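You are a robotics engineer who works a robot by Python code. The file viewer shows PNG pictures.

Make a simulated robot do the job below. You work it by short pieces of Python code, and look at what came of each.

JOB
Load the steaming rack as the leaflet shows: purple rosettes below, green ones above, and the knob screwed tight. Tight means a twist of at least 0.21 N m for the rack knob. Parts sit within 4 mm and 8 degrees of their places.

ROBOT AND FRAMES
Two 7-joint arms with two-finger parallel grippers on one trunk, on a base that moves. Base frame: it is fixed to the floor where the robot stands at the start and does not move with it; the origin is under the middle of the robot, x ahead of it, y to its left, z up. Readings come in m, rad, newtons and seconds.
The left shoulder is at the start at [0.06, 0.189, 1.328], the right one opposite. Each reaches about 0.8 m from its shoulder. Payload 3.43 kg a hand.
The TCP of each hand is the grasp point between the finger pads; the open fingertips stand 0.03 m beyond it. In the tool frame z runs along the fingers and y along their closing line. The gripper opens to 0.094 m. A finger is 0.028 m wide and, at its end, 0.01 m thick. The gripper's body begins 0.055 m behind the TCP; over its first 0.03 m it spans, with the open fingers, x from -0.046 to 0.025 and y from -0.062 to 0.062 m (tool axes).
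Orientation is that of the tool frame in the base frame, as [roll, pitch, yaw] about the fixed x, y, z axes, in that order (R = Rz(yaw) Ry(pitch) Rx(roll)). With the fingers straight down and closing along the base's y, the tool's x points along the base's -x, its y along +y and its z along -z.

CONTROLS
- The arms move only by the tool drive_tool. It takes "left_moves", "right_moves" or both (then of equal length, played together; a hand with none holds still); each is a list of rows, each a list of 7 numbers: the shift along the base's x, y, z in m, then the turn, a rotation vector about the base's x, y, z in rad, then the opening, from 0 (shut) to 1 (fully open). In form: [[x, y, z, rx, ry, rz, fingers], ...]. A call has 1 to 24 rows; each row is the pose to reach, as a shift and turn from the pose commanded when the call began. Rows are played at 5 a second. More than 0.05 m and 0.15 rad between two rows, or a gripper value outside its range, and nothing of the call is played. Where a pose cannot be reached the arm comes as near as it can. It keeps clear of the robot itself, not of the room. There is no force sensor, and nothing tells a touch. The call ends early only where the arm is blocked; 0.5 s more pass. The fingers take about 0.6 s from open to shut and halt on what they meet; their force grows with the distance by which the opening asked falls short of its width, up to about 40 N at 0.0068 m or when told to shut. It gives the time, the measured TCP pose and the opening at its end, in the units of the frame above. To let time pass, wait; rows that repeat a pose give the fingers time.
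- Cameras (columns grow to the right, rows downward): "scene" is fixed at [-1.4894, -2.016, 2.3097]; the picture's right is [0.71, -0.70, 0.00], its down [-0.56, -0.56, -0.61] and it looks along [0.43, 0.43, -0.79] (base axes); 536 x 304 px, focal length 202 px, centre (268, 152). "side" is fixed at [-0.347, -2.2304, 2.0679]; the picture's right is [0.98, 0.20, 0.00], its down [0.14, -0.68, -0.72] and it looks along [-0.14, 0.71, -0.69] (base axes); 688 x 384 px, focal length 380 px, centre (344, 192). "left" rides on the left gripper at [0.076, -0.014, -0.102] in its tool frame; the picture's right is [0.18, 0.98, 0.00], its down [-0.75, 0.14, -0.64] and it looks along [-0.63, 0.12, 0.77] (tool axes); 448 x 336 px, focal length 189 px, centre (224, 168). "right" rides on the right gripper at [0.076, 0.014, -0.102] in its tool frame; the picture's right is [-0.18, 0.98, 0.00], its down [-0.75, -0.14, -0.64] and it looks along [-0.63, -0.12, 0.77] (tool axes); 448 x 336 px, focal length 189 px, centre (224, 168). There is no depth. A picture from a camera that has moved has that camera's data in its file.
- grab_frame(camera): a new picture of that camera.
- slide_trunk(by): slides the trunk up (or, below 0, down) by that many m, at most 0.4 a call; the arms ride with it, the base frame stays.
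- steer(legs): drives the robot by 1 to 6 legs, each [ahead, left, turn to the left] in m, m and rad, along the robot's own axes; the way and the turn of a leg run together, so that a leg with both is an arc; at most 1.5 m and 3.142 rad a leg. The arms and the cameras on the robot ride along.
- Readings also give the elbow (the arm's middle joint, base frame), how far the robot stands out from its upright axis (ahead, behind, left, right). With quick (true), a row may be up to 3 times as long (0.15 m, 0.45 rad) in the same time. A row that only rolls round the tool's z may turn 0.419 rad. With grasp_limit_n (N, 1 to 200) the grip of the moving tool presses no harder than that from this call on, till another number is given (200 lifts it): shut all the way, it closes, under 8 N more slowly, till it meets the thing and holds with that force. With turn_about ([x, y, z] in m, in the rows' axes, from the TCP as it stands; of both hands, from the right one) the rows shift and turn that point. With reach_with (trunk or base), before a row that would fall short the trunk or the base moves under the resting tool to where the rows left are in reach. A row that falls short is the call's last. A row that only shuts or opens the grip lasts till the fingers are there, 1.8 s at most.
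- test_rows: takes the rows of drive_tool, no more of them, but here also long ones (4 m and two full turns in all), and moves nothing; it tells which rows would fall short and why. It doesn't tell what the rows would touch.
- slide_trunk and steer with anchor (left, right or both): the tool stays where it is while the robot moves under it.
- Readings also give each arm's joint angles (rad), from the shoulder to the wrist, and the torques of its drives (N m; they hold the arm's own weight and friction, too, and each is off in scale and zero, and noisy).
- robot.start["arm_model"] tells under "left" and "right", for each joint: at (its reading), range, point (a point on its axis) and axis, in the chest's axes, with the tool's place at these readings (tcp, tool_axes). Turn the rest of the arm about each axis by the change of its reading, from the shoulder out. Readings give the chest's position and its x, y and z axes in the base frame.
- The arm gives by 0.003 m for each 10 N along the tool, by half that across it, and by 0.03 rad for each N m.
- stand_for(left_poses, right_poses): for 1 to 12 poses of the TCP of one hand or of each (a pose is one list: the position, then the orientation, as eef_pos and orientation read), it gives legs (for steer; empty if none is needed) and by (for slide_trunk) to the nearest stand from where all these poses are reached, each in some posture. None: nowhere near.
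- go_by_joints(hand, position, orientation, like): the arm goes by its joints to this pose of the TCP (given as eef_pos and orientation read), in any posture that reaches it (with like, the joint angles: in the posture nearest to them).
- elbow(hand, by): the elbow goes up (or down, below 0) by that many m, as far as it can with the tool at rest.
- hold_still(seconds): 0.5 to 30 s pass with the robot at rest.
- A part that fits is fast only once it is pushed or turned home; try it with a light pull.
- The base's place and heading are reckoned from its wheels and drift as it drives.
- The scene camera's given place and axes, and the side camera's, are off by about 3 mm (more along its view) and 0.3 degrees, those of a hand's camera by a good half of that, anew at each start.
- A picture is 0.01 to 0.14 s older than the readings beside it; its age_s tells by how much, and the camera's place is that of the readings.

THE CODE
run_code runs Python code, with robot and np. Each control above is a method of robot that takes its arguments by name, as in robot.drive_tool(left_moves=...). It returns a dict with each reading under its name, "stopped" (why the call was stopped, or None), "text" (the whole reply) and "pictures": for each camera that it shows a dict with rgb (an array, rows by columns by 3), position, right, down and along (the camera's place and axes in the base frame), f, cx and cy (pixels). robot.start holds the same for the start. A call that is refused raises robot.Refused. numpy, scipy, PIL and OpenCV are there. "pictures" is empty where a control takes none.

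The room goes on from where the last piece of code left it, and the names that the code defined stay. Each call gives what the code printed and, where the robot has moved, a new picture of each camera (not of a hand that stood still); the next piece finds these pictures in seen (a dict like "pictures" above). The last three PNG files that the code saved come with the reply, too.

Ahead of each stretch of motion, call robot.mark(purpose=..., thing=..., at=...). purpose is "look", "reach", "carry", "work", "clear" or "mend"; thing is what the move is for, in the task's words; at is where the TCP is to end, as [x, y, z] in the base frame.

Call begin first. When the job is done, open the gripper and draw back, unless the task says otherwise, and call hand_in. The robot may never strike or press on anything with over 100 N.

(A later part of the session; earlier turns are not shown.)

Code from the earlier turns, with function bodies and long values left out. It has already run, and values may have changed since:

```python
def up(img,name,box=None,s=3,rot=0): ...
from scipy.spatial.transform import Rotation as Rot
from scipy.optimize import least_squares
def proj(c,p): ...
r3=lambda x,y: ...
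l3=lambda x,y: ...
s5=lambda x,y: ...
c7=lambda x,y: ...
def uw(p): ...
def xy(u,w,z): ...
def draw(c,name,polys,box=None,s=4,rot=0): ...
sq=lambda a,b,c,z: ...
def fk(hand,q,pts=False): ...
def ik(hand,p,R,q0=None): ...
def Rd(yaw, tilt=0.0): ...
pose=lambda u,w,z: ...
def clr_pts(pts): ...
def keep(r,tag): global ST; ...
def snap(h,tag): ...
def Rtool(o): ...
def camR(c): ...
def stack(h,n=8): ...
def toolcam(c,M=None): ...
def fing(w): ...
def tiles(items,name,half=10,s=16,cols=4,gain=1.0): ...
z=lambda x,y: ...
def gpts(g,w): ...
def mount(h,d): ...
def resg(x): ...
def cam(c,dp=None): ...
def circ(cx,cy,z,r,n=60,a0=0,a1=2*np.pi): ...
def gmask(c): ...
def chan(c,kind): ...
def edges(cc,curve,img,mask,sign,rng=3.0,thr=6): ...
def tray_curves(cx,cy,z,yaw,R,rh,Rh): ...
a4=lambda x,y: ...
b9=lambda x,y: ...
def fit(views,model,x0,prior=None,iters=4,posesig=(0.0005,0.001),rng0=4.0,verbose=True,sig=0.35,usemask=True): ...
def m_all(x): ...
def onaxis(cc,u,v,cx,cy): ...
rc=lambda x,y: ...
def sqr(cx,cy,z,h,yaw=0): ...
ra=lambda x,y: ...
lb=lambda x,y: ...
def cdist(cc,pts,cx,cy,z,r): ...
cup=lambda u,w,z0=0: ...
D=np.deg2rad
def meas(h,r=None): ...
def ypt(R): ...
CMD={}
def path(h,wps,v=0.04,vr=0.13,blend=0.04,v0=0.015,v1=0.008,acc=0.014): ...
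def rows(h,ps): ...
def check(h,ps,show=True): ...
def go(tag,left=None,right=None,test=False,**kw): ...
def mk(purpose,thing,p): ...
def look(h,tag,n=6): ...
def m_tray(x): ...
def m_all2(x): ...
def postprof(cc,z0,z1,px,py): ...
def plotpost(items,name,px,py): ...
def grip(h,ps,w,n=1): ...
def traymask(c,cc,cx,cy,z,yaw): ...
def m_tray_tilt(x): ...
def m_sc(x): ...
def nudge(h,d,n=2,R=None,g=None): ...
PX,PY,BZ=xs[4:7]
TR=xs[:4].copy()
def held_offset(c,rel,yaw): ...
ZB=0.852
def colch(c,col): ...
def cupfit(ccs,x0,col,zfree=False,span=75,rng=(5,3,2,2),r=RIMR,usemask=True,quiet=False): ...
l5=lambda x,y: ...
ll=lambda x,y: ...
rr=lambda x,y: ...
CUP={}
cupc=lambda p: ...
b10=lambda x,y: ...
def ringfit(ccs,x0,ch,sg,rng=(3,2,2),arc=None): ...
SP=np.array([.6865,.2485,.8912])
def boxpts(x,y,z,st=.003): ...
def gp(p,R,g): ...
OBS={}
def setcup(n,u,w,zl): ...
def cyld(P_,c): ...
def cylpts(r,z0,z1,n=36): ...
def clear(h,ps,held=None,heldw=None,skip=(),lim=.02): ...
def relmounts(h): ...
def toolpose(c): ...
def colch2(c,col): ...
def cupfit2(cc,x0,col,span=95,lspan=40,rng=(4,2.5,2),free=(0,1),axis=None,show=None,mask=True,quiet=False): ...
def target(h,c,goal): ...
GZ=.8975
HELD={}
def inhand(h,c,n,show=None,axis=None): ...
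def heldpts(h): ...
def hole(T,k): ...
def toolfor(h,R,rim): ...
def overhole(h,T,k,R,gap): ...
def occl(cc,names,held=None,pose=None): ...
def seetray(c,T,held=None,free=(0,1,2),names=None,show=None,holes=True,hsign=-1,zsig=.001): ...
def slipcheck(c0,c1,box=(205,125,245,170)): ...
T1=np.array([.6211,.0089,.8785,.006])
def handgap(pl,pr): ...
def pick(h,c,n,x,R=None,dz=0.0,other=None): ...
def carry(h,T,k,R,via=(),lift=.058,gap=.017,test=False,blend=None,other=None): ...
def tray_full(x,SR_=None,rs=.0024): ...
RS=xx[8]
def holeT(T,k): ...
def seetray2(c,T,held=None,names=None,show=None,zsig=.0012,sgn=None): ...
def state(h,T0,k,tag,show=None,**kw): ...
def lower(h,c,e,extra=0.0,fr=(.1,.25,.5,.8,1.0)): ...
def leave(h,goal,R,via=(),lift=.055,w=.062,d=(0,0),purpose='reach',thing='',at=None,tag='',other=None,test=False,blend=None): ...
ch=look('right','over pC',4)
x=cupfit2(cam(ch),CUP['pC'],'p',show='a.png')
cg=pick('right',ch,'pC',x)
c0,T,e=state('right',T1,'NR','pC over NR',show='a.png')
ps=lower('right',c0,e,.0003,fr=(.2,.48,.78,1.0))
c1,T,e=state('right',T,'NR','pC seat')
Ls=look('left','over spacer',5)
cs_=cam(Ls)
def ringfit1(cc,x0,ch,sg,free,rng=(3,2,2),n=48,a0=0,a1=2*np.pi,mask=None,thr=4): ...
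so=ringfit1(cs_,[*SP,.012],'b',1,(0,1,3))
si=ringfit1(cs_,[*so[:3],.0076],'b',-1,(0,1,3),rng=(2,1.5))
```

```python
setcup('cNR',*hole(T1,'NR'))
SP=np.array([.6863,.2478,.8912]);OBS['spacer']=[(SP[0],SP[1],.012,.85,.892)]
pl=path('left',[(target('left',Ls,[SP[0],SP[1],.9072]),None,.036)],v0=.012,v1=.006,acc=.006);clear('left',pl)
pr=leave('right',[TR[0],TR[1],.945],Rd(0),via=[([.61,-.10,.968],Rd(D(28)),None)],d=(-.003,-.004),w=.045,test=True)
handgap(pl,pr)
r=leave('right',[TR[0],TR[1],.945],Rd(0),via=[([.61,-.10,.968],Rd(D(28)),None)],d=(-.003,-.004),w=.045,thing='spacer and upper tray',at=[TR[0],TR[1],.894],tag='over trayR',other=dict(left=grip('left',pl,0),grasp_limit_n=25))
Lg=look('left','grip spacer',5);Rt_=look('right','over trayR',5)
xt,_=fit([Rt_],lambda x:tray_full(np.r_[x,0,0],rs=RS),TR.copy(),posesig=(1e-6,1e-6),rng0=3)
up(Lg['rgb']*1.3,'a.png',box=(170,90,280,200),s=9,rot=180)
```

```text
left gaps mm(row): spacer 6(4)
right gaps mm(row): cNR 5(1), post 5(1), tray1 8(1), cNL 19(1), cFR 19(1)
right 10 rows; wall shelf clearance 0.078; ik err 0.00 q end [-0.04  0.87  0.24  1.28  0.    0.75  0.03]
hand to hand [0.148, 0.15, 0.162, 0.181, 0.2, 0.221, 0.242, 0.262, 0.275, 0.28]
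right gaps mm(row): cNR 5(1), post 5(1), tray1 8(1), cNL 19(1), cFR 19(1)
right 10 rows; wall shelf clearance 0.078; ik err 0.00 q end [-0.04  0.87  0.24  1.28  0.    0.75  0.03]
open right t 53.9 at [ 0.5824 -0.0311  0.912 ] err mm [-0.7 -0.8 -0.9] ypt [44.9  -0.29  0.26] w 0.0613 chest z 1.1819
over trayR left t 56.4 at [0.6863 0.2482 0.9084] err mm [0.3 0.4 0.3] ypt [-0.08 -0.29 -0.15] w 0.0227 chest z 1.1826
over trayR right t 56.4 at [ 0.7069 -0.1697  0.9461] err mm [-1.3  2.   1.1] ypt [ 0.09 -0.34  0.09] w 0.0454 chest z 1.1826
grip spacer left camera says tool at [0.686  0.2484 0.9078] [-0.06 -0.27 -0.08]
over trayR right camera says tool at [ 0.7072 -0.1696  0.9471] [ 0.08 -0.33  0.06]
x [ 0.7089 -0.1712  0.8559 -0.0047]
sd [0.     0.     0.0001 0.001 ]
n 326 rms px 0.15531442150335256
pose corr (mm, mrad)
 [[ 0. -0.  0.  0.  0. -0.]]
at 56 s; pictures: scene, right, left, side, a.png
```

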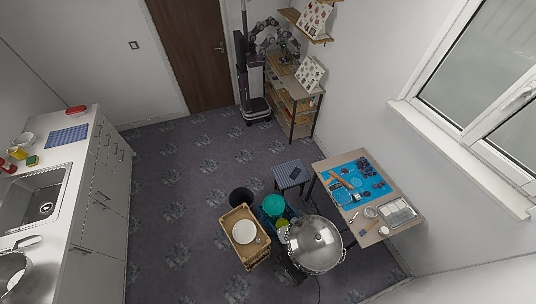

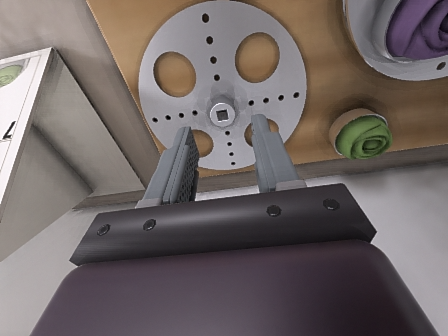

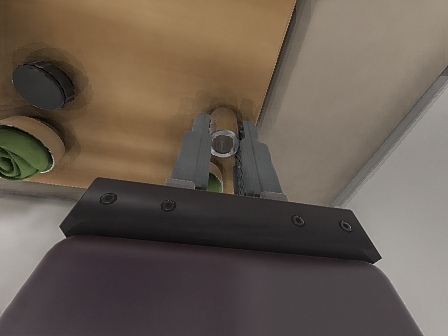

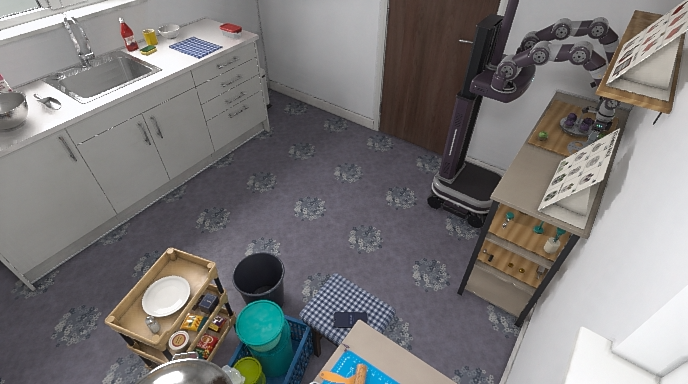

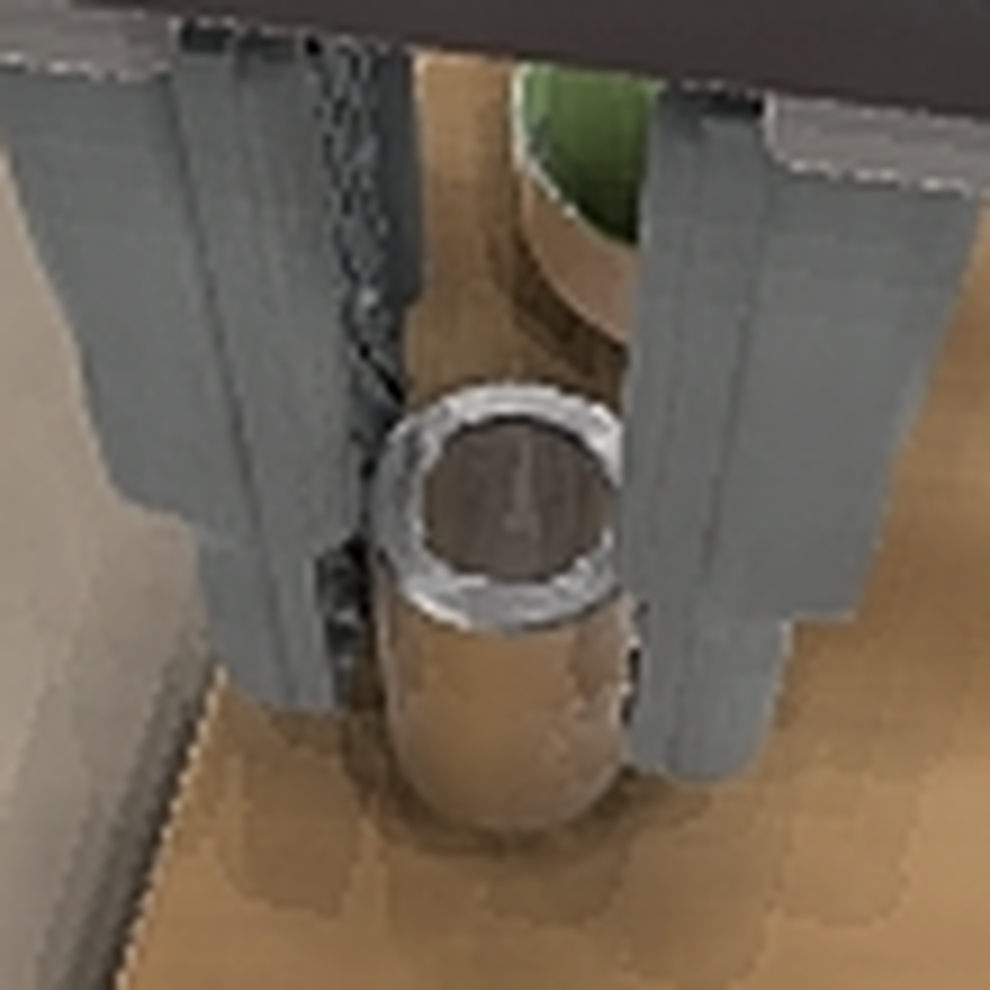

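```python
pg,Rg_=toolpose(Lg)
si=ringfit1(cam(Lg),[*SP,.0077],'b',-1,(0,1,3),rng=(2.5,1.5,1.5))
so=ringfit1(cam(Lg),[*si[:3],.012],'b',1,(0,1),rng=(2,1.5),a0=D(130),a1=D(230),n=24)
top=si[:3];HELD['left']=dict(name='spacer',rim=Rg_.T@(top-pg),R=Rg_.T.copy());print('spacer top in tool mm',HELD['left']['rim']*1e3)
SPH=.0395
sppts=cylpts(.012,-SPH,0)@HELD['left']['R'].T+HELD['left']['rim']
del OBS['spacer']
g=toolfor('left',Rd(0),[PX,PY,.971+.006+SPH])+[.0005,.0008,0]
p0=CMD['left'][0]
pl=path('left',[([.665,.225,1.0],Rd(0),None),(g+[0,.03,.008],None,None),(g,None,None)],blend=[.06,.025],v0=.012,v1=.006,acc=.012)
clear('left',pl,sppts,.023);w,e_=check('left',pl)
pr=path('right',[(target('right',Rt_,[xt[0],xt[1],xt[2]+.036])+[-.0005,.0008,0],None,.036)],v0=.012,v1=.006,acc=.006);clear('right',pr)
handgap(pl,pr)
assert w>.065 and e_<.05
mk('carry','spacer',toolfor('left',Rd(0),[PX,PY,.8965+SPH]))
r=go('spacer over post',left=pl,right=grip('right',pr,0),grasp_limit_n=35)
c0=look('left','spacer over post',5);Rg=look('right','grip trayR',5)
slipcheck(Lg,c0,box=(212,128,236,160))
T=seetray2(c0,T1,sppts,show='a.png')
up(c0['rgb']*1.4,'b.png',box=(170,50,280,170),s=8,rot=180)
```

```text
ring [0.6873 0.2483 0.8912 0.008 ] 48 rms 0.42
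  ring [0.6872 0.2496 0.8912 0.012 ] 24 rms 0.46
spacer top in tool mm [-1.3946 -0.0714 16.5701]
left gaps mm(row): held-board 3(1), held-post 6(11)
left 11 rows; wall shelf clearance 0.067; ik err 0.00 q end [-0.42  0.57  0.2   1.59 -0.    0.78  0.42]
right gaps mm(row): tray2 5(5), hub2 5(5), board 8(5)
hand to hand [0.277, 0.272, 0.26, 0.235, 0.202, 0.166, 0.131, 0.099, 0.074, 0.059, 0.053]
spacer over post left t 59.6 at [0.6191 0.0089 1.0345] err mm [-1.2 -0.5  1.4] ypt [ 0.09 -0.06  0.02] w 0.0225 chest z 1.1816
spacer over post right t 59.6 at [ 0.7088 -0.1742  0.8891] err mm [-0.6 -1.6 -0.6] ypt [ 0.09 -0.34  0.09] w 0.0231 chest z 1.1816
spacer over post left camera says tool at [0.6191 0.0093 1.034 ] [ 0.05 -0.09  0.02]
grip trayR right camera says tool at [ 0.7088 -0.1731  0.8894] [ 0.11 -0.29  0.08]
  in-hand shift px [-0.19 -0.01] corr 0.66
  tray [0.6211 0.0083 0.8783] yaw,tilts deg [ 0.27  0.05 -0.28] shift mm [-0.  -0.6 -0.2]
at 60 s; pictures: scene, right, left, side, a.png, b.png
```

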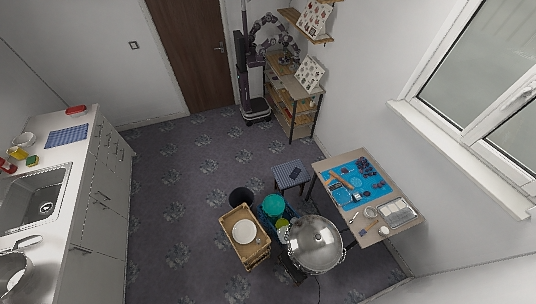

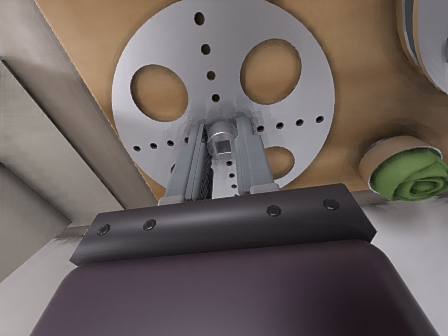

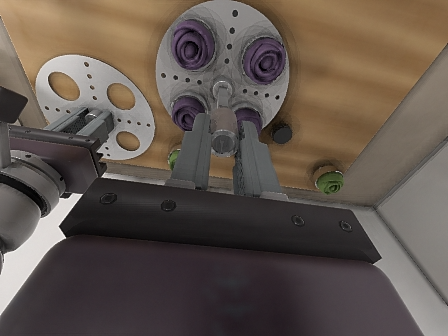

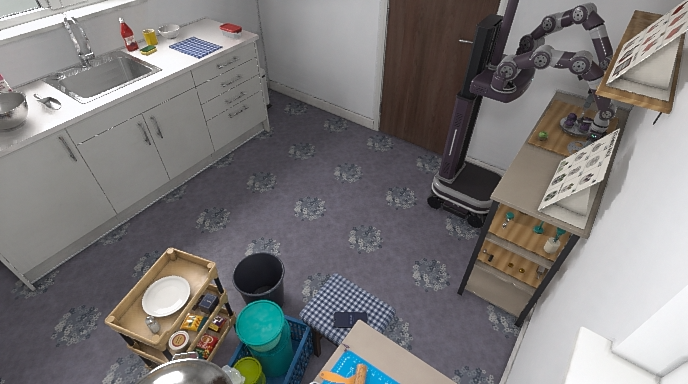

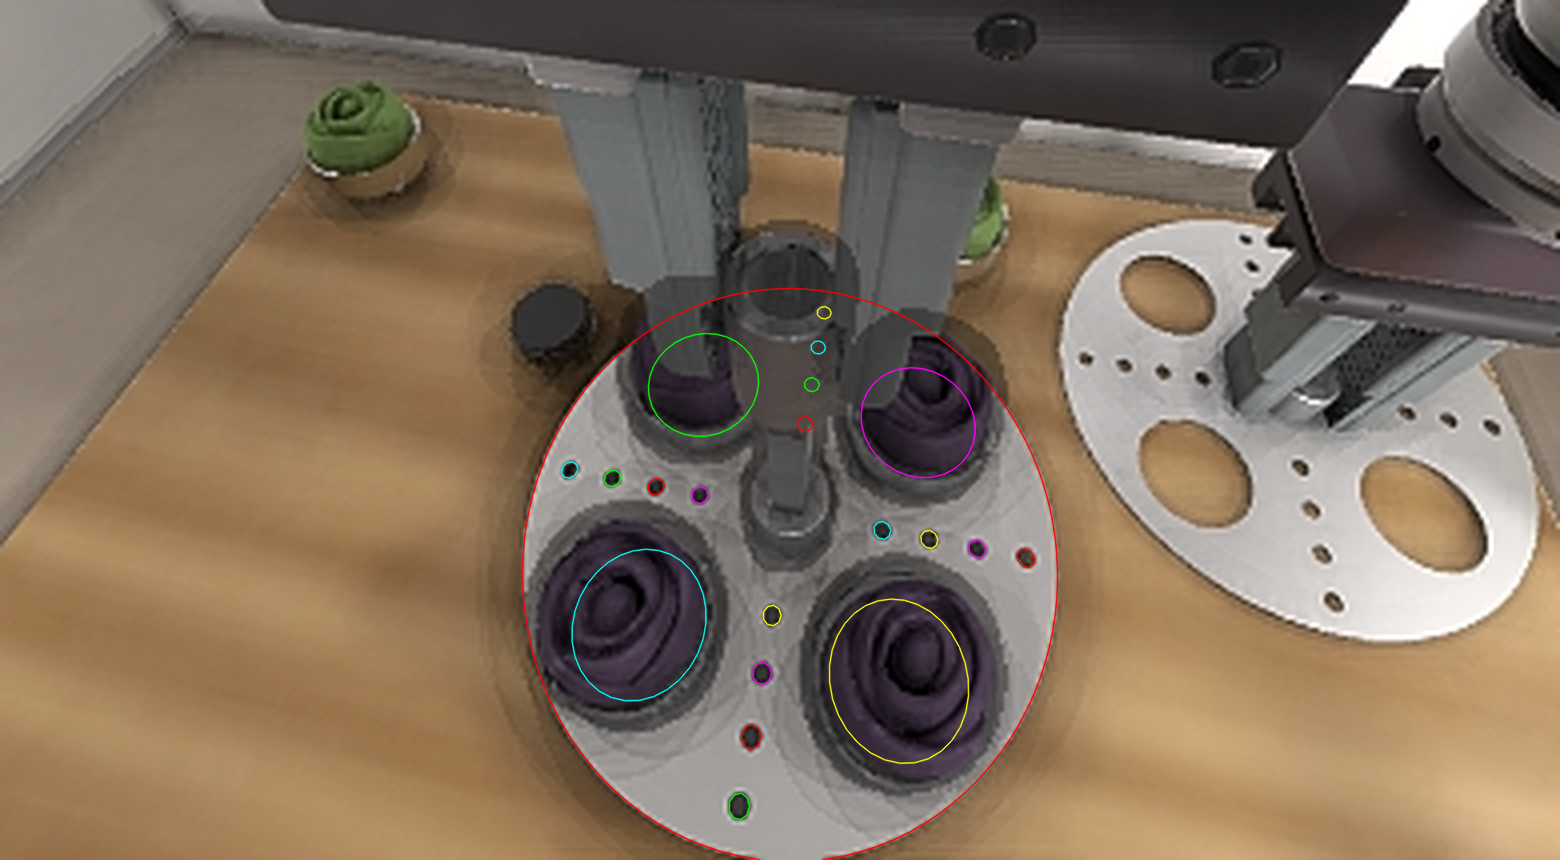

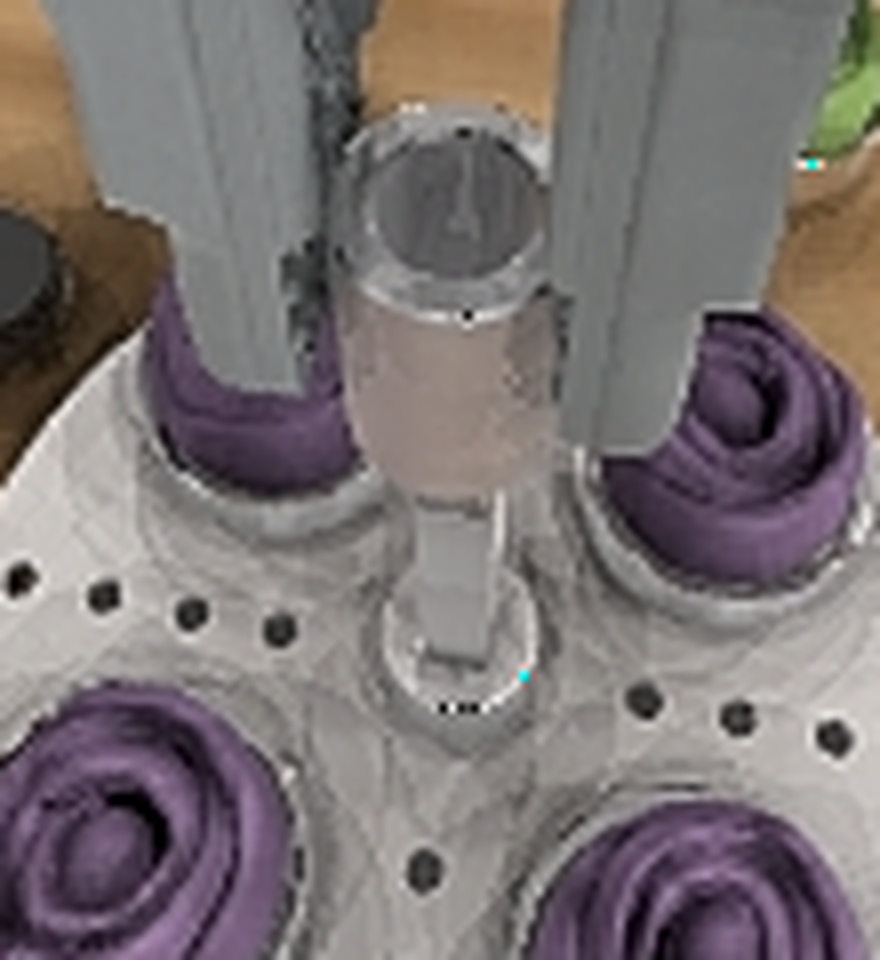

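```python
HELD['left']['rim'][:2]=[-.0012,.00015]
def spstate(c,T):
    p,R=toolpose(c);bot=p+R@(HELD['left']['rim']+HELD['left']['R']@[0,0,-SPH])
    e=bot-[T[0],T[1],T[2]+.018];print('  spacer bottom - hub top mm',(e*1e3).round(1));return e
e=spstate(c0,T)
ps=lower('left',c0,np.r_[e[:2],e[2]-.054],fr=(.3,.6,.8,1.0))
r=go('spacer enter',left=ps)
c1=look('left','spacer enter',4);slipcheck(c0,c1,box=(212,128,236,160));T=seetray2(c1,T,sppts);e=spstate(c1,T);print(r['left_joint torques'])
up(np.clip(c1['rgb']*1.3,0,255),'b.png',box=(170,50,280,170),s=8,rot=180)
```

```text
spacer bottom - hub top mm [-0.7  1.2 81.6]
spacer enter left t 60.8 at [0.6184 0.0087 1.0055] err mm [-1.8  0.5 -0.2] ypt [-0.03  0.06  0.02] w 0.0225 chest z 1.1816
spacer enter left camera says tool at [0.6192 0.0087 1.0059] [ 0.    0.11 -0.02]
  in-hand shift px [0.12 0.01] corr 0.89
  tray [0.6212 0.0084 0.8791] yaw,tilts deg [ 0.26 -0.03 -0.2 ] shift mm [0.1 0.  0.8]
  spacer bottom - hub top mm [-0.5  0.5 52.8]
[0.18, -19.3, -9.46, -4.88, 0.26, 0.62, 0.0]
at 61 s; pictures: scene, left, side, b.png
```

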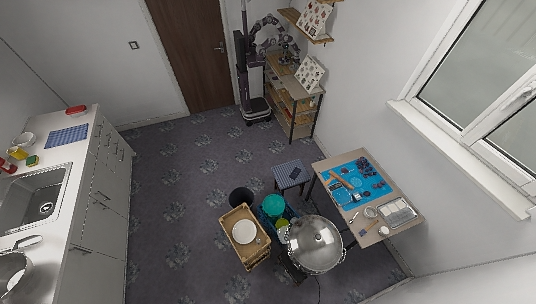

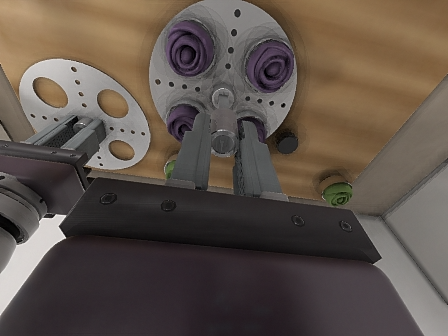

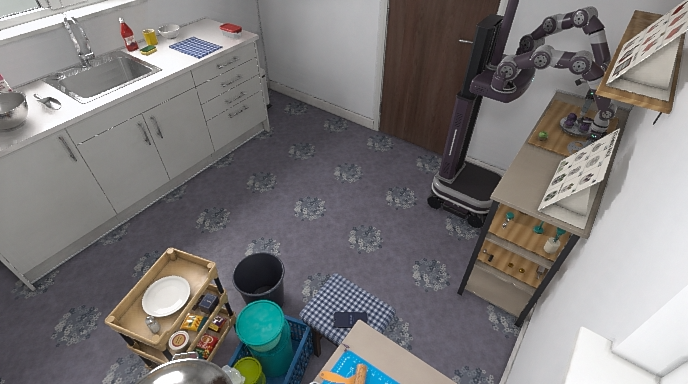

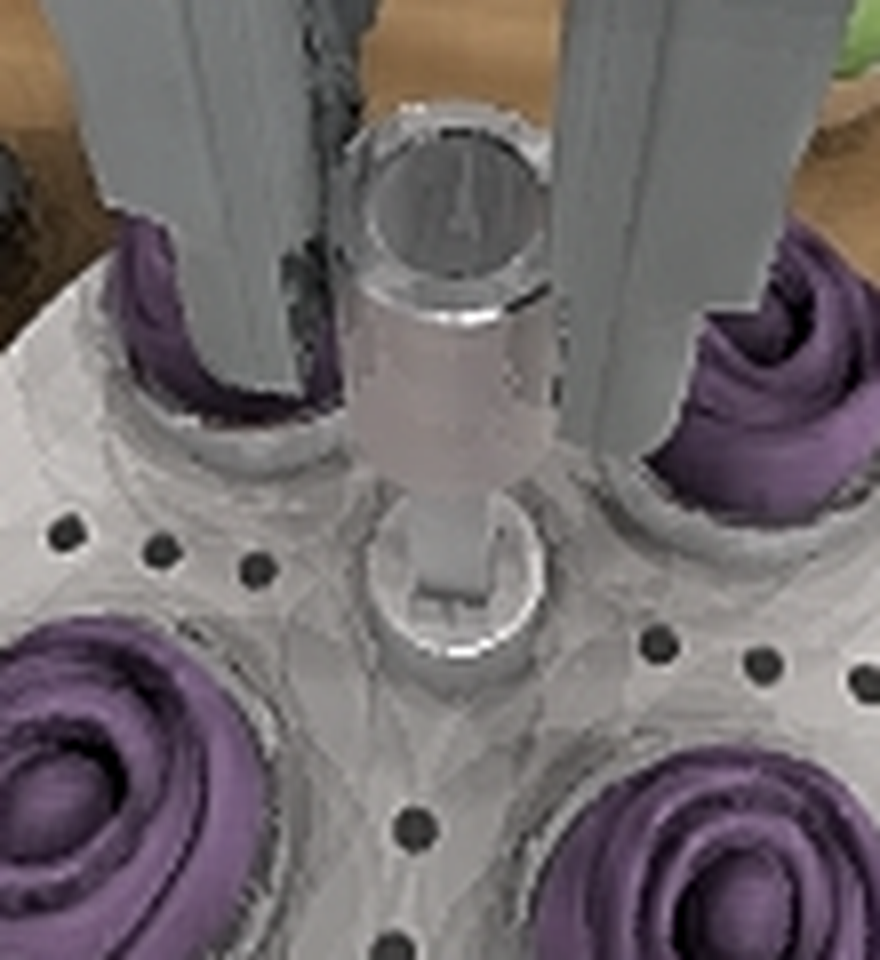

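```python
ps=lower('left',c1,e,-.0008,fr=(.15,.38,.62,.82,.94,1.0));clear('left',ps,None,.023)
r=go('spacer seat',left=ps)
c2=look('left','spacer seat',4);slipcheck(c1,c2,box=(212,128,236,160));print(r['left_joint torques'])
mk('clear','spacer',CMD['left'][0]+[0,0,.05])
r=go('spacer open',left=grip('left',[],.05))
c3=look('left','spacer free',4);slipcheck(c2,c3,box=(214,128,234,160))
T=seetray2(c3,T1,None,names=['post','hub1','cFL','cFR','cNL','cNR'])
draw(cam(c3),'a.png',[circ(T[0],T[1],T[2]+.018,.012),circ(T[0],T[1],T[2]+.018+SPH,.012),sqr(T[0],T[1],.9555,.005)],box=(180,85,270,205),s=9,rot=180)
```

```text
left gaps mm(row): post 4(2), cNR 15(6), cNL 16(6), cFR 16(6), cFL 17(6)
spacer seat left t 62.2 at [0.6198 0.0081 0.9537] err mm [-0.3  0.1 -0. ] ypt [0.09 0.06 0.02] w 0.0225 chest z 1.1816
spacer seat left camera says tool at [0.62   0.0086 0.9531] [0.07 0.06 0.01]
  in-hand shift px [ 2.45 -1.97] corr 0.34
[-0.64, -20.4, -8.65, -3.82, 0.21, 0.56, 0.02]
spacer open left t 62.8 at [0.6182 0.0084 0.9552] err mm [-1.9  0.5  1.5] ypt [ 0.09 -0.06  0.02] w 0.0504 chest z 1.1815
spacer free left camera says tool at [0.6188 0.0085 0.9538] [ 0.05 -0.08  0.02]
  in-hand shift px [0.36 2.54] corr 0.59
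  tray [0.6217 0.0081 0.8792] yaw,tilts deg [ 0.27 -0.03 -0.16] shift mm [ 0.6 -0.8  0.7]
at 63 s; pictures: scene, left, side, a.png
```

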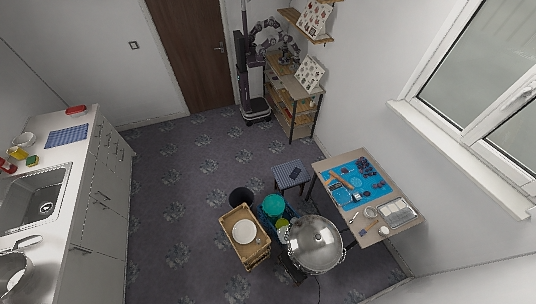

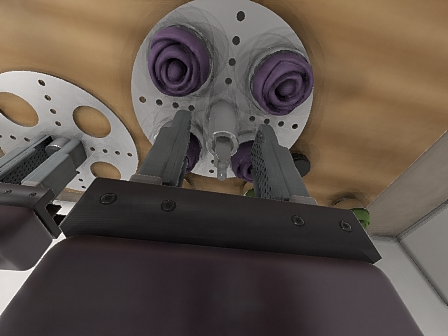

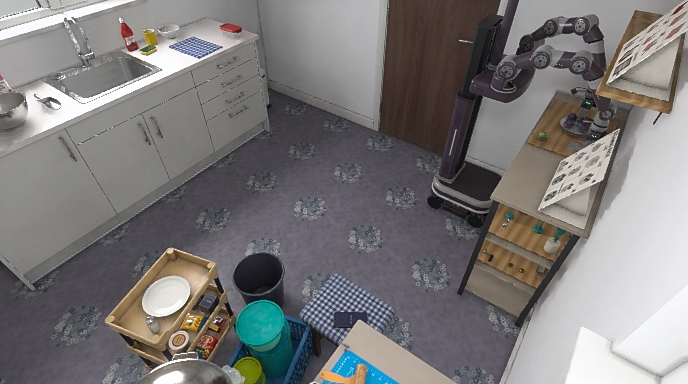

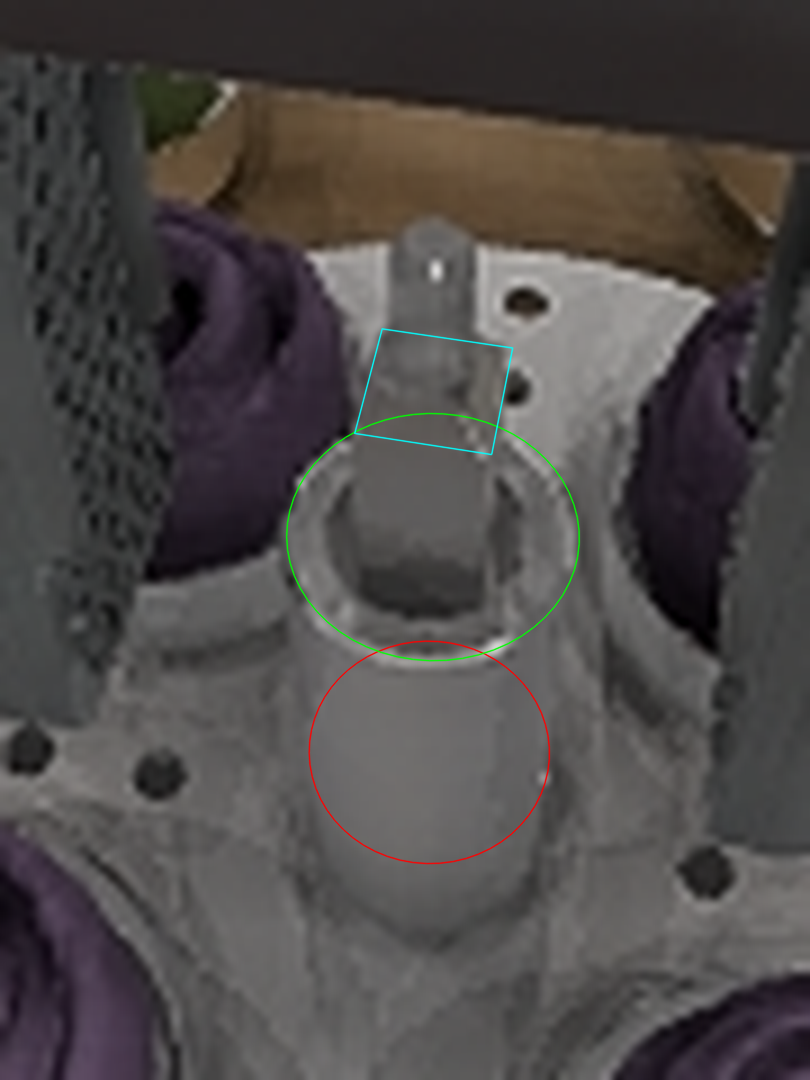

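```python
OBS['spacer']=[(PX,PY,.0125,.89,.9365)]
pg,Rg_=toolpose(Rg)
xt,_=fit([Rg],lambda x:tray_full(x,rs=RS),np.r_[pg+[0,0,-.034],-.004,0,0],posesig=(1e-6,1e-6),rng0=3,prior=lambda x:x[4:]/.02)
HELD['right']=dict(name='tray',rim=Rg_.T@(xt[:3]-pg),R=Rg_.T@Rot.from_euler('z',xt[3]).as_matrix());print(HELD['right']['rim']*1e3,ypt(Rg_))
trpts=np.vstack([cylpts(.085,-.003,0,90),circ(0,0,-.003,.04,60)])@HELD['right']['R'].T+HELD['right']['rim']
for n in ('tray2','hub2'): OBS.pop(n)
Rr=Rd(D(.5))
g=toolfor('right',Rr,[.6213,.0078,.971+.006+.003])
pr=path('right',[([.672,-.18,.975],None,None),([.645,-.135,1.022],None,None),(g+[0,-.012,.008],Rr,None),(g,None,None)],blend=[.03,.04,.015],v0=.01,v1=.006,acc=.01)
p0=CMD['left'][0]
pl=path('left',[(p0+[.0,.002,.057],None,None),([.69,.18,1.0],None,None),([.746,.2355,.94],Rd(0),.062)],blend=[.025,.05],v0=.016,acc=.014)
clear('left',pl);clear('right',pr,trpts,.023)
from scipy.spatial import cKDTree
n=max(len(pl),len(pr));a=pl+[pl[-1]]*(n-len(pl));b=pr+[pr[-1]]*(n-len(pr))
print([round(float(cKDTree(gp(*x)[::5]).query(np.vstack([gp(*y)[::7],trpts@y[1].T+y[0]]))[0].min()),3) for x,y in zip(a,b)])
for p,R,g_ in pr: print(p)
check('left',pl);check('right',pr);print(robot.test_rows(left_moves=rows('left',a),right_moves=rows('right',b))['text'])
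```

```text
x [ 0.7095 -0.1735  0.8556 -0.0051 -0.003  -0.0062]
sd [0.     0.     0.0001 0.0009 0.0016 0.0025]
n 257 rms px 0.16293041284779122
pose corr (mm, mrad)
 [[ 0. -0.  0.  0.  0. -0.]]
[-0.8873 -0.4713 33.8106] [ 0.1125 -0.2878  0.084 ]
left gaps mm(row): post 5(3), spacer 12(1), cNR 13(1), cNL 14(1), cFL 15(1), cFR 15(1), g1 18(11)
right gaps mm(row): held-board 2(1), board 10(1), held-post 13(10), post 15(12)
[0.042, 0.046, 0.077, 0.11, 0.127, 0.134, 0.132, 0.124, 0.113, 0.106, 0.099, 0.095]
[ 0.7058 -0.1733  0.8978]
[ 0.6988 -0.1747  0.9139]
[ 0.6882 -0.1768  0.9381]
[ 0.6736 -0.1756  0.9701]
[ 0.6592 -0.1587  0.9972]
[ 0.6468 -0.1316  1.0157]
[ 0.6381 -0.0981  1.0219]
[ 0.6316 -0.0634  1.0219]
[ 0.6257 -0.0321  1.0219]
[ 0.6217 -0.0095  1.0211]
[0.6205 0.0037 1.0166]
[0.6204 0.0083 1.0138]
left 11 rows; wall shelf clearance 0.060; ik err 0.00 q end [ 0.1   1.04  0.12  1.1  -0.    0.88 -0.09]
right 12 rows; wall shelf clearance 0.070; ik err 0.00 q end [-0.47  0.6   0.28  1.49 -0.    0.77  0.45]
every row is in reach
at 63 s; pictures: scene, side
```

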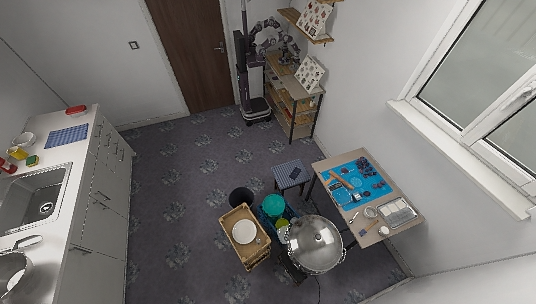

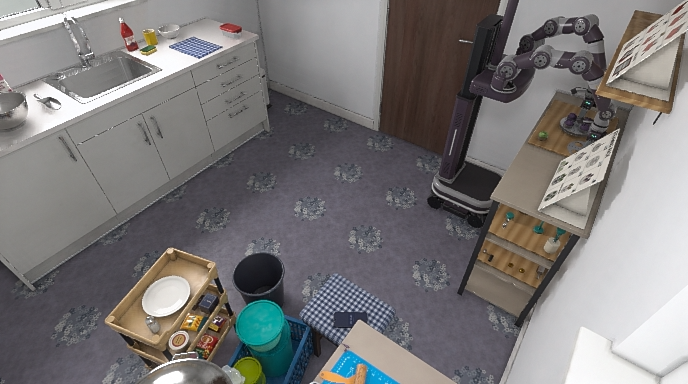

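```python
pl=path('left',[(p0+[.0,.002,.057],None,None),([.665,.16,.975],None,None),([.746,.2355,.94],Rd(0),.062)],blend=[.02,.05],v0=.016,acc=.014)
b=clear('left',pl);w,e_=check('left',pl);assert w>.066 and min(v for v,_ in b.values())>.003
mk('carry','upper tray',toolfor('right',Rr,[.6213,.0078,.939]))
r=go('trayU over post',left=pl,right=pr)
c0=look('right','trayU over post',5);Lh=look('left','over g1',5)
up(c0['rgb'],'a.png',box=(30,0,420,215),s=4,rot=180)
```

```text
left gaps mm(row): post 1(3), spacer 12(1), cNR 13(1), cNL 14(1), cFL 15(1), cFR 15(1), g1 16(10)
left 11 rows; wall shelf clearance 0.071; ik err 0.00 q end [ 0.1   1.04  0.12  1.1  -0.    0.88 -0.09]
Traceback (most recent call last):
  File "code59", line 3, in <module>
    b=clear('left',pl);w,e_=check('left',pl);assert w>.066 and min(v for v,_ in b.values())>.003
                                                    ^^^^^^^^^^^^^^^^^^^^^^^^^^^^^^^^^^^^^^^^^^^^
AssertionError
at 63 s; pictures: none, as the robot has not moved
```

```python
pl=path('left',[([.588,.012,.985],None,None),([.595,.09,.985],None,None),([.746,.2355,.94],Rd(0),.062)],blend=[.02,.04],v0=.016,acc=.014)
b=clear('left',pl);w,e_=check('left',pl);assert w>.066 and min(v for v,_ in b.values())>.005
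n=max(len(pl),len(pr));a=pl+[pl[-1]]*(n-len(pl));b=pr+[pr[-1]]*(n-len(pr))
gaps=[round(float(cKDTree(gp(*x)[::5]).query(np.vstack([gp(*y)[::7],trpts@y[1].T+y[0]]))[0].min()),3) for x,y in zip(a,b)];print(gaps);assert min(gaps)>.035
mk('carry','upper tray',toolfor('right',Rr,[.6213,.0078,.939]))
r=go('trayU over post',left=pl,right=pr)
c0=look('right','trayU over post',5);Lh=look('left','over g1',5)
up(c0['rgb'],'a.png',box=(30,0,420,215),s=4,rot=180)
```

```text
left gaps mm(row): post 8(3), spacer 10(2), cNR 11(1), cNL 11(1), g1 14(10), cFL 16(1), cFR 16(1)
left 11 rows; wall shelf clearance 0.073; ik err 0.00 q end [ 0.1   1.05  0.12  1.1  -0.    0.88 -0.09]
[0.044, 0.056, 0.092, 0.125, 0.137, 0.135, 0.125, 0.117, 0.11, 0.105, 0.099, 0.095]
trayU over post left t 66.4 at [0.7447 0.2365 0.9398] err mm [-1.3  1.  -0.2] ypt [ 0.09 -0.06  0.09] w 0.0614 chest z 1.1815
trayU over post right t 66.4 at [0.6207 0.0092 1.0151] err mm [0.3 1.  1.3] ypt [ 0.09 -0.34  0.09] w 0.0231 chest z 1.1815
trayU over post right camera says tool at [0.6205 0.0087 1.0155] [ 0.09 -0.34  0.1 ]
over g1 left camera says tool at [0.7444 0.2364 0.9401] [ 0.02 -0.03  0.11]
at 66 s; pictures: scene, right, left, side, a.png
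```

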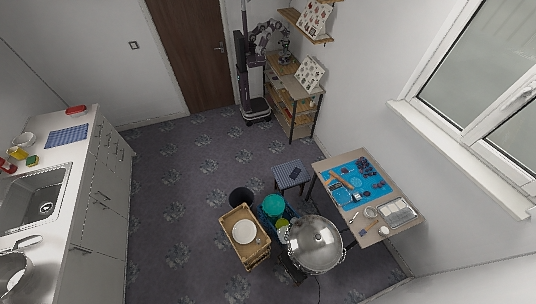

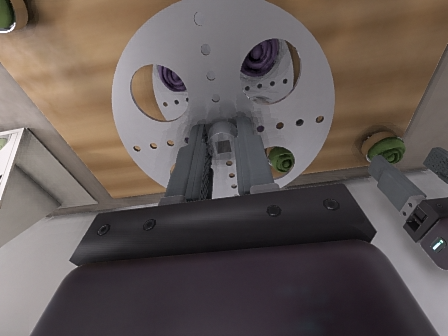

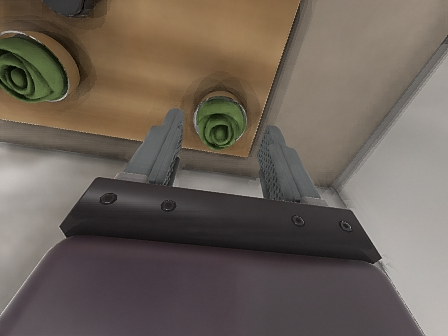

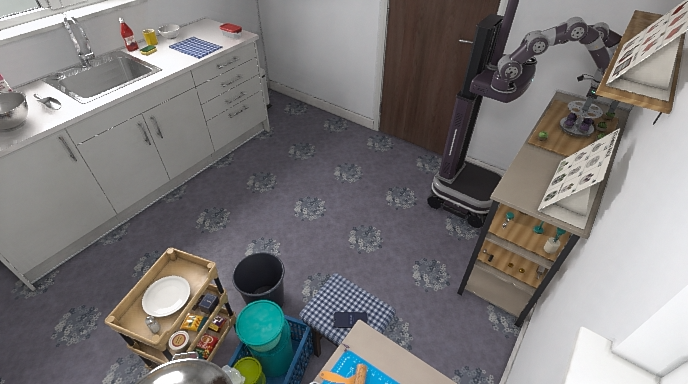

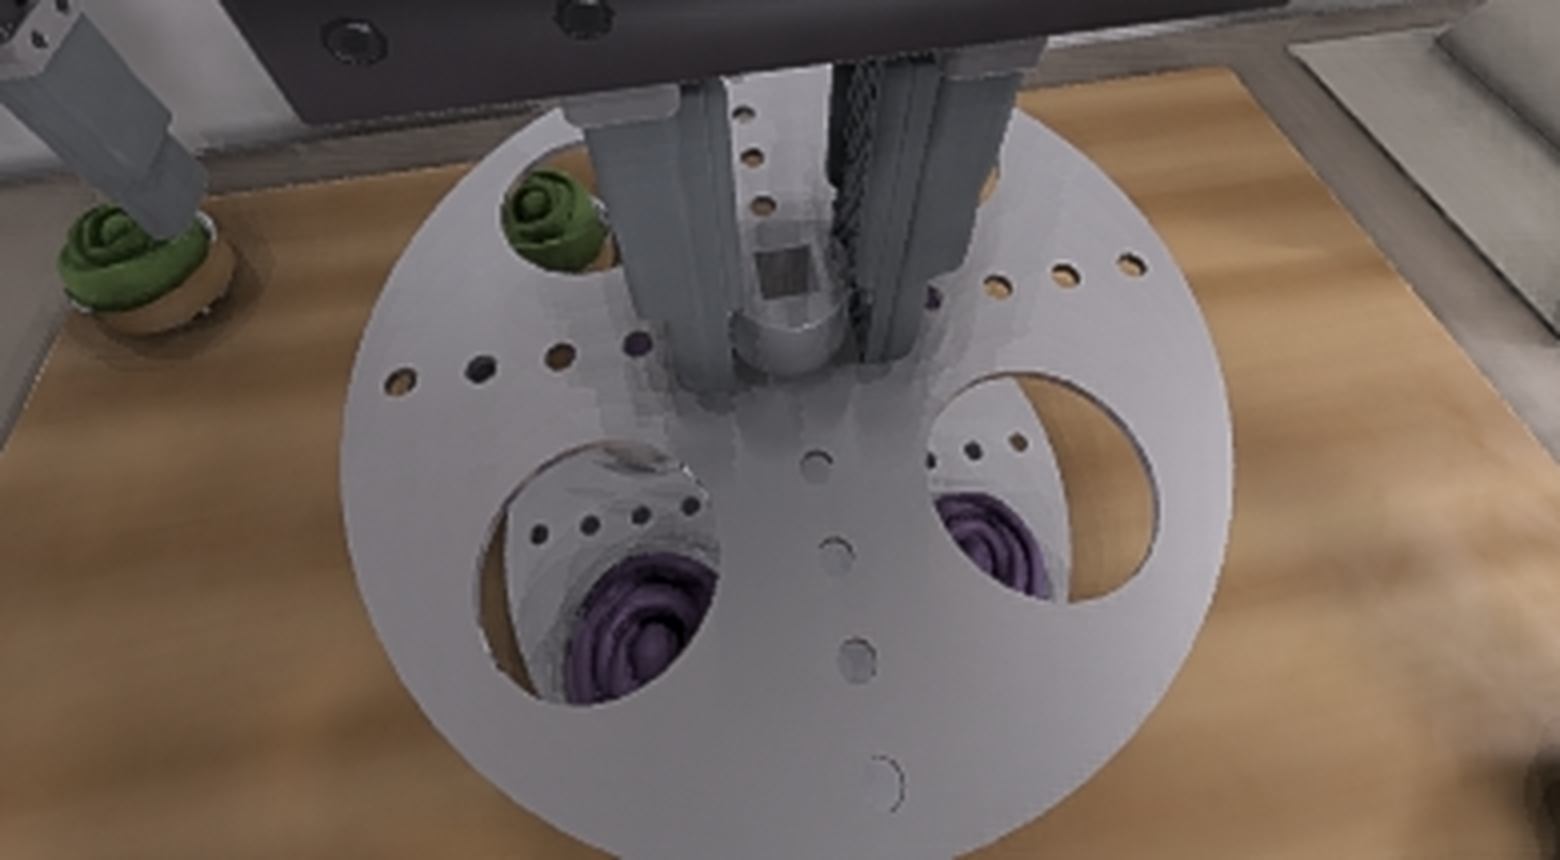

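```python
def trayU_state(c,show=None):
    p,R=toolpose(c);hub=p+R@HELD['right']['rim'];Rh=R@HELD['right']['R'];yaw=np.arctan2(Rh[1,0],Rh[0,0]);cc=cam(c)
    c.pop('extra',None)
    xh,_=fit([c],lambda x:[(tray_full(np.r_[x[:3],yaw,x[3:5]])[0][0],1,'sat')],np.r_[hub,0,0],posesig=(1e-6,1e-6),rng0=2,prior=lambda x:np.r_[x[3:]/.01,(x[2]-hub[2])/.001],verbose=False)
    print('  held tray vs expected mm',((xh[:3]-hub)*1e3).round(1),'tilt',np.rad2deg(xh[3:]).round(2))
    c['extra']=traymask(c,cc,*(hub-[0,0,.001]),yaw)|traymask(c,cc,*(hub-[0,0,.003]),yaw)|occl(cc,['cFL','cFR','cNL','cNR','hub1'])
    m=lambda x:tray_full(np.r_[x,0,0],rs=RS)
    x,_=fit([c],m,np.r_[.6215,.0082,.879,.004],posesig=(1e-6,1e-6),prior=lambda x:[(x[2]-.8792)/.0006,(x[3]-.004)/.01],verbose=False,rng0=2.5)
    e=hub-x[:3];print('  lower tray',x,'hub - post mm',(e*1e3).round(1),'yaw deg',np.rad2deg(yaw).round(2))
    if show:
        d=dict(cc);d['rgb']=np.where(c['extra'][...,None],c['rgb']*.8,c['rgb']*1.15).clip(0,255).astype(np.uint8)
        draw(d,show,[cu for cu,_,_ in m(x)],box=(110,20,340,150),s=6.5,rot=180)
    return e
e=trayU_state(c0,'a.png')
```

```text
held tray vs expected mm [-0.   0.   0.2] tilt [-0.1  -0.16]
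  lower tray [0.622  0.0073 0.8787 0.0031] hub - post mm [ -0.7   1.  103. ] yaw deg -0.31
at 66 s; pictures: a.png
```

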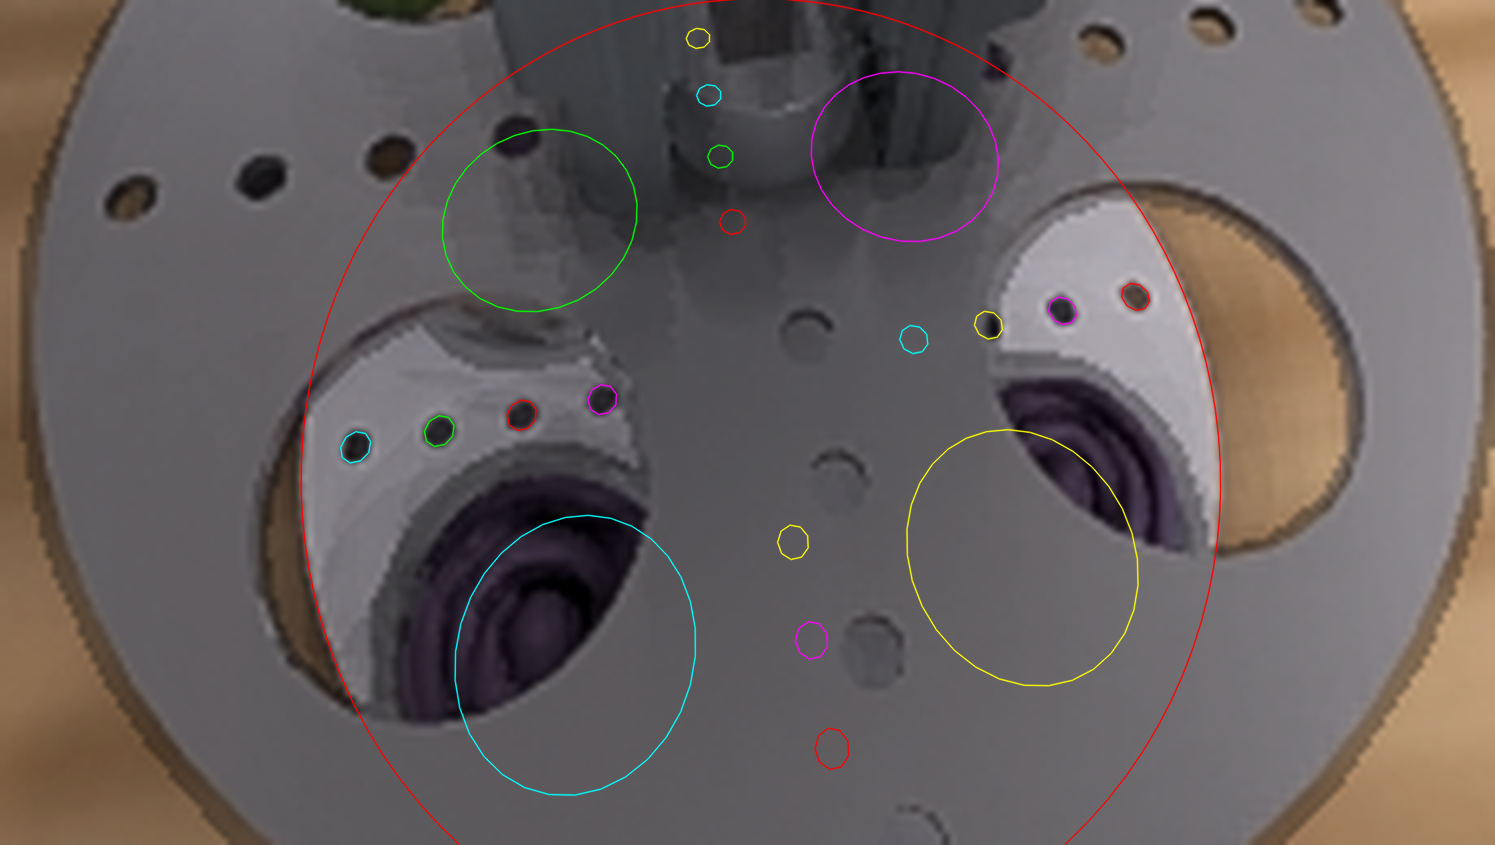

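```python
ps=lower('right',c0,np.r_[e[:2],e[2]-.076],fr=(.22,.48,.70,.86,1.0))
r=go('trayU enter',right=ps)
c1=look('right','trayU enter',4);e=trayU_state(c1);print(r['right_joint torques'])
up(np.clip(c1['rgb']*1.3,0,255),'a.png',box=(195,110,255,170),s=14,rot=180)
```

```text
trayU enter right t 67.7 at [0.6199 0.0073 0.9871] err mm [-1.3 -0.2 -0. ] ypt [0.6  0.11 0.03] w 0.0231 chest z 1.1815
trayU enter right camera says tool at [0.6203 0.0074 0.9874] [0.61 0.13 0.02]
  held tray vs expected mm [ 0.  -0.   0.2] tilt [-0.13 -0.55]
  lower tray [0.6217 0.0071 0.8787 0.003 ] hub - post mm [-0.5 -0.1 74.9] yaw deg 0.21
[0.88, -14.09, -8.27, -3.11, -0.17, 0.21, 0.15]
at 68 s; pictures: scene, right, side, a.png
```

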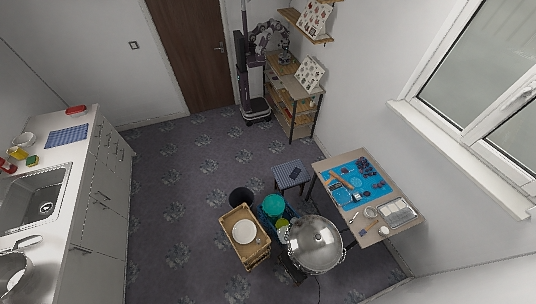

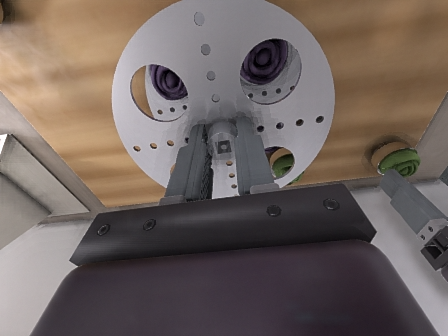

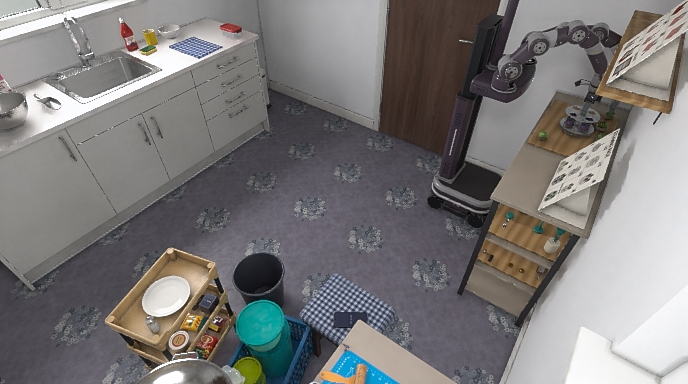

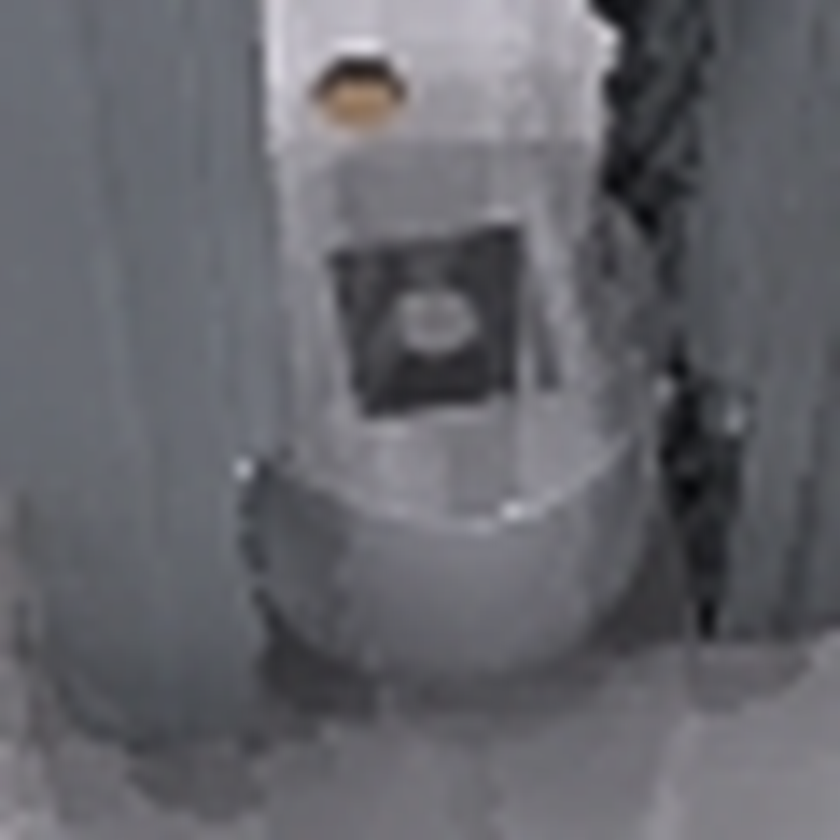

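```python
ps=lower('right',c1,np.r_[e[:2],e[2]-.0605],fr=(.35,.72,1.0))
r=go('trayU seat',right=ps);print(r['right_joint torques'])
mk('clear','upper tray',CMD['right'][0]+[0,0,.04])
r=go('trayU open',right=grip('right',[],.062),grasp_limit_n=12)
c2=look('right','trayU free',5)
OBS['hub1']=[(PX,PY,.012,.86,.9575)];OBS['trayU']=[(PX,PY,.085,.936,.9395)]
def tray_rim_small(x):
    cs=tray_full(x,rs=RS);return [(cs[0][0],1,'sat')]
xh,_=fit([c2],lambda x:tray_rim_small(np.r_[x[:3],0,x[3:]]),np.r_[.6215,.0075,.939,0,0],posesig=(1e-6,1e-6),rng0=3,prior=lambda x:x[3:]/.02)
draw(cam(c2),'a.png',[cu for cu,_,_ in tray_full(np.r_[xh[:3],.003,xh[3:]],rs=RS)]+[circ(xh[0],xh[1],xh[2]+.018,.012),circ(xh[0],xh[1],.9705,.003)],box=(90,0,360,200),s=5,rot=180)
xg=cupfit2(cam(Lh),CUP['g1'],'g',show='b.png');print(xg[:3]-CUP['g1'])
```

```text
trayU seat right t 68.6 at [0.6206 0.0079 0.9742] err mm [-0.5  0.3  1.4] ypt [ 0.6   0.11 -0.09] w 0.0231 chest z 1.1815
[0.54, -13.22, -8.14, -3.14, 0.21, 0.37, 0.13]
trayU open right t 69.5 at [0.6204 0.009  0.9731] err mm [-0.8  1.4  0.3] ypt [ 0.6  -0.   -0.09] w 0.0619 chest z 1.1814
trayU free right camera says tool at [0.6205 0.0092 0.9737] [ 0.64 -0.02 -0.14]
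x [ 0.6217  0.0084  0.9413 -0.0001 -0.0069]
sd [0.0001 0.0001 0.0002 0.0041 0.0087]
n 57 rms px 0.1523676206940327
pose corr (mm, mrad)
 [[ 0.  0.  0.  0.  0. -0.]]
  cup [0.7517 0.235  0.8779 0.0253 0.0152 0.0243] n 61 25 rms 0.43 mean rim -0.11 low 0.06
[ 0.0017 -0.0005  0.    ]
at 70 s; pictures: scene, right, side, a.png, b.png
```

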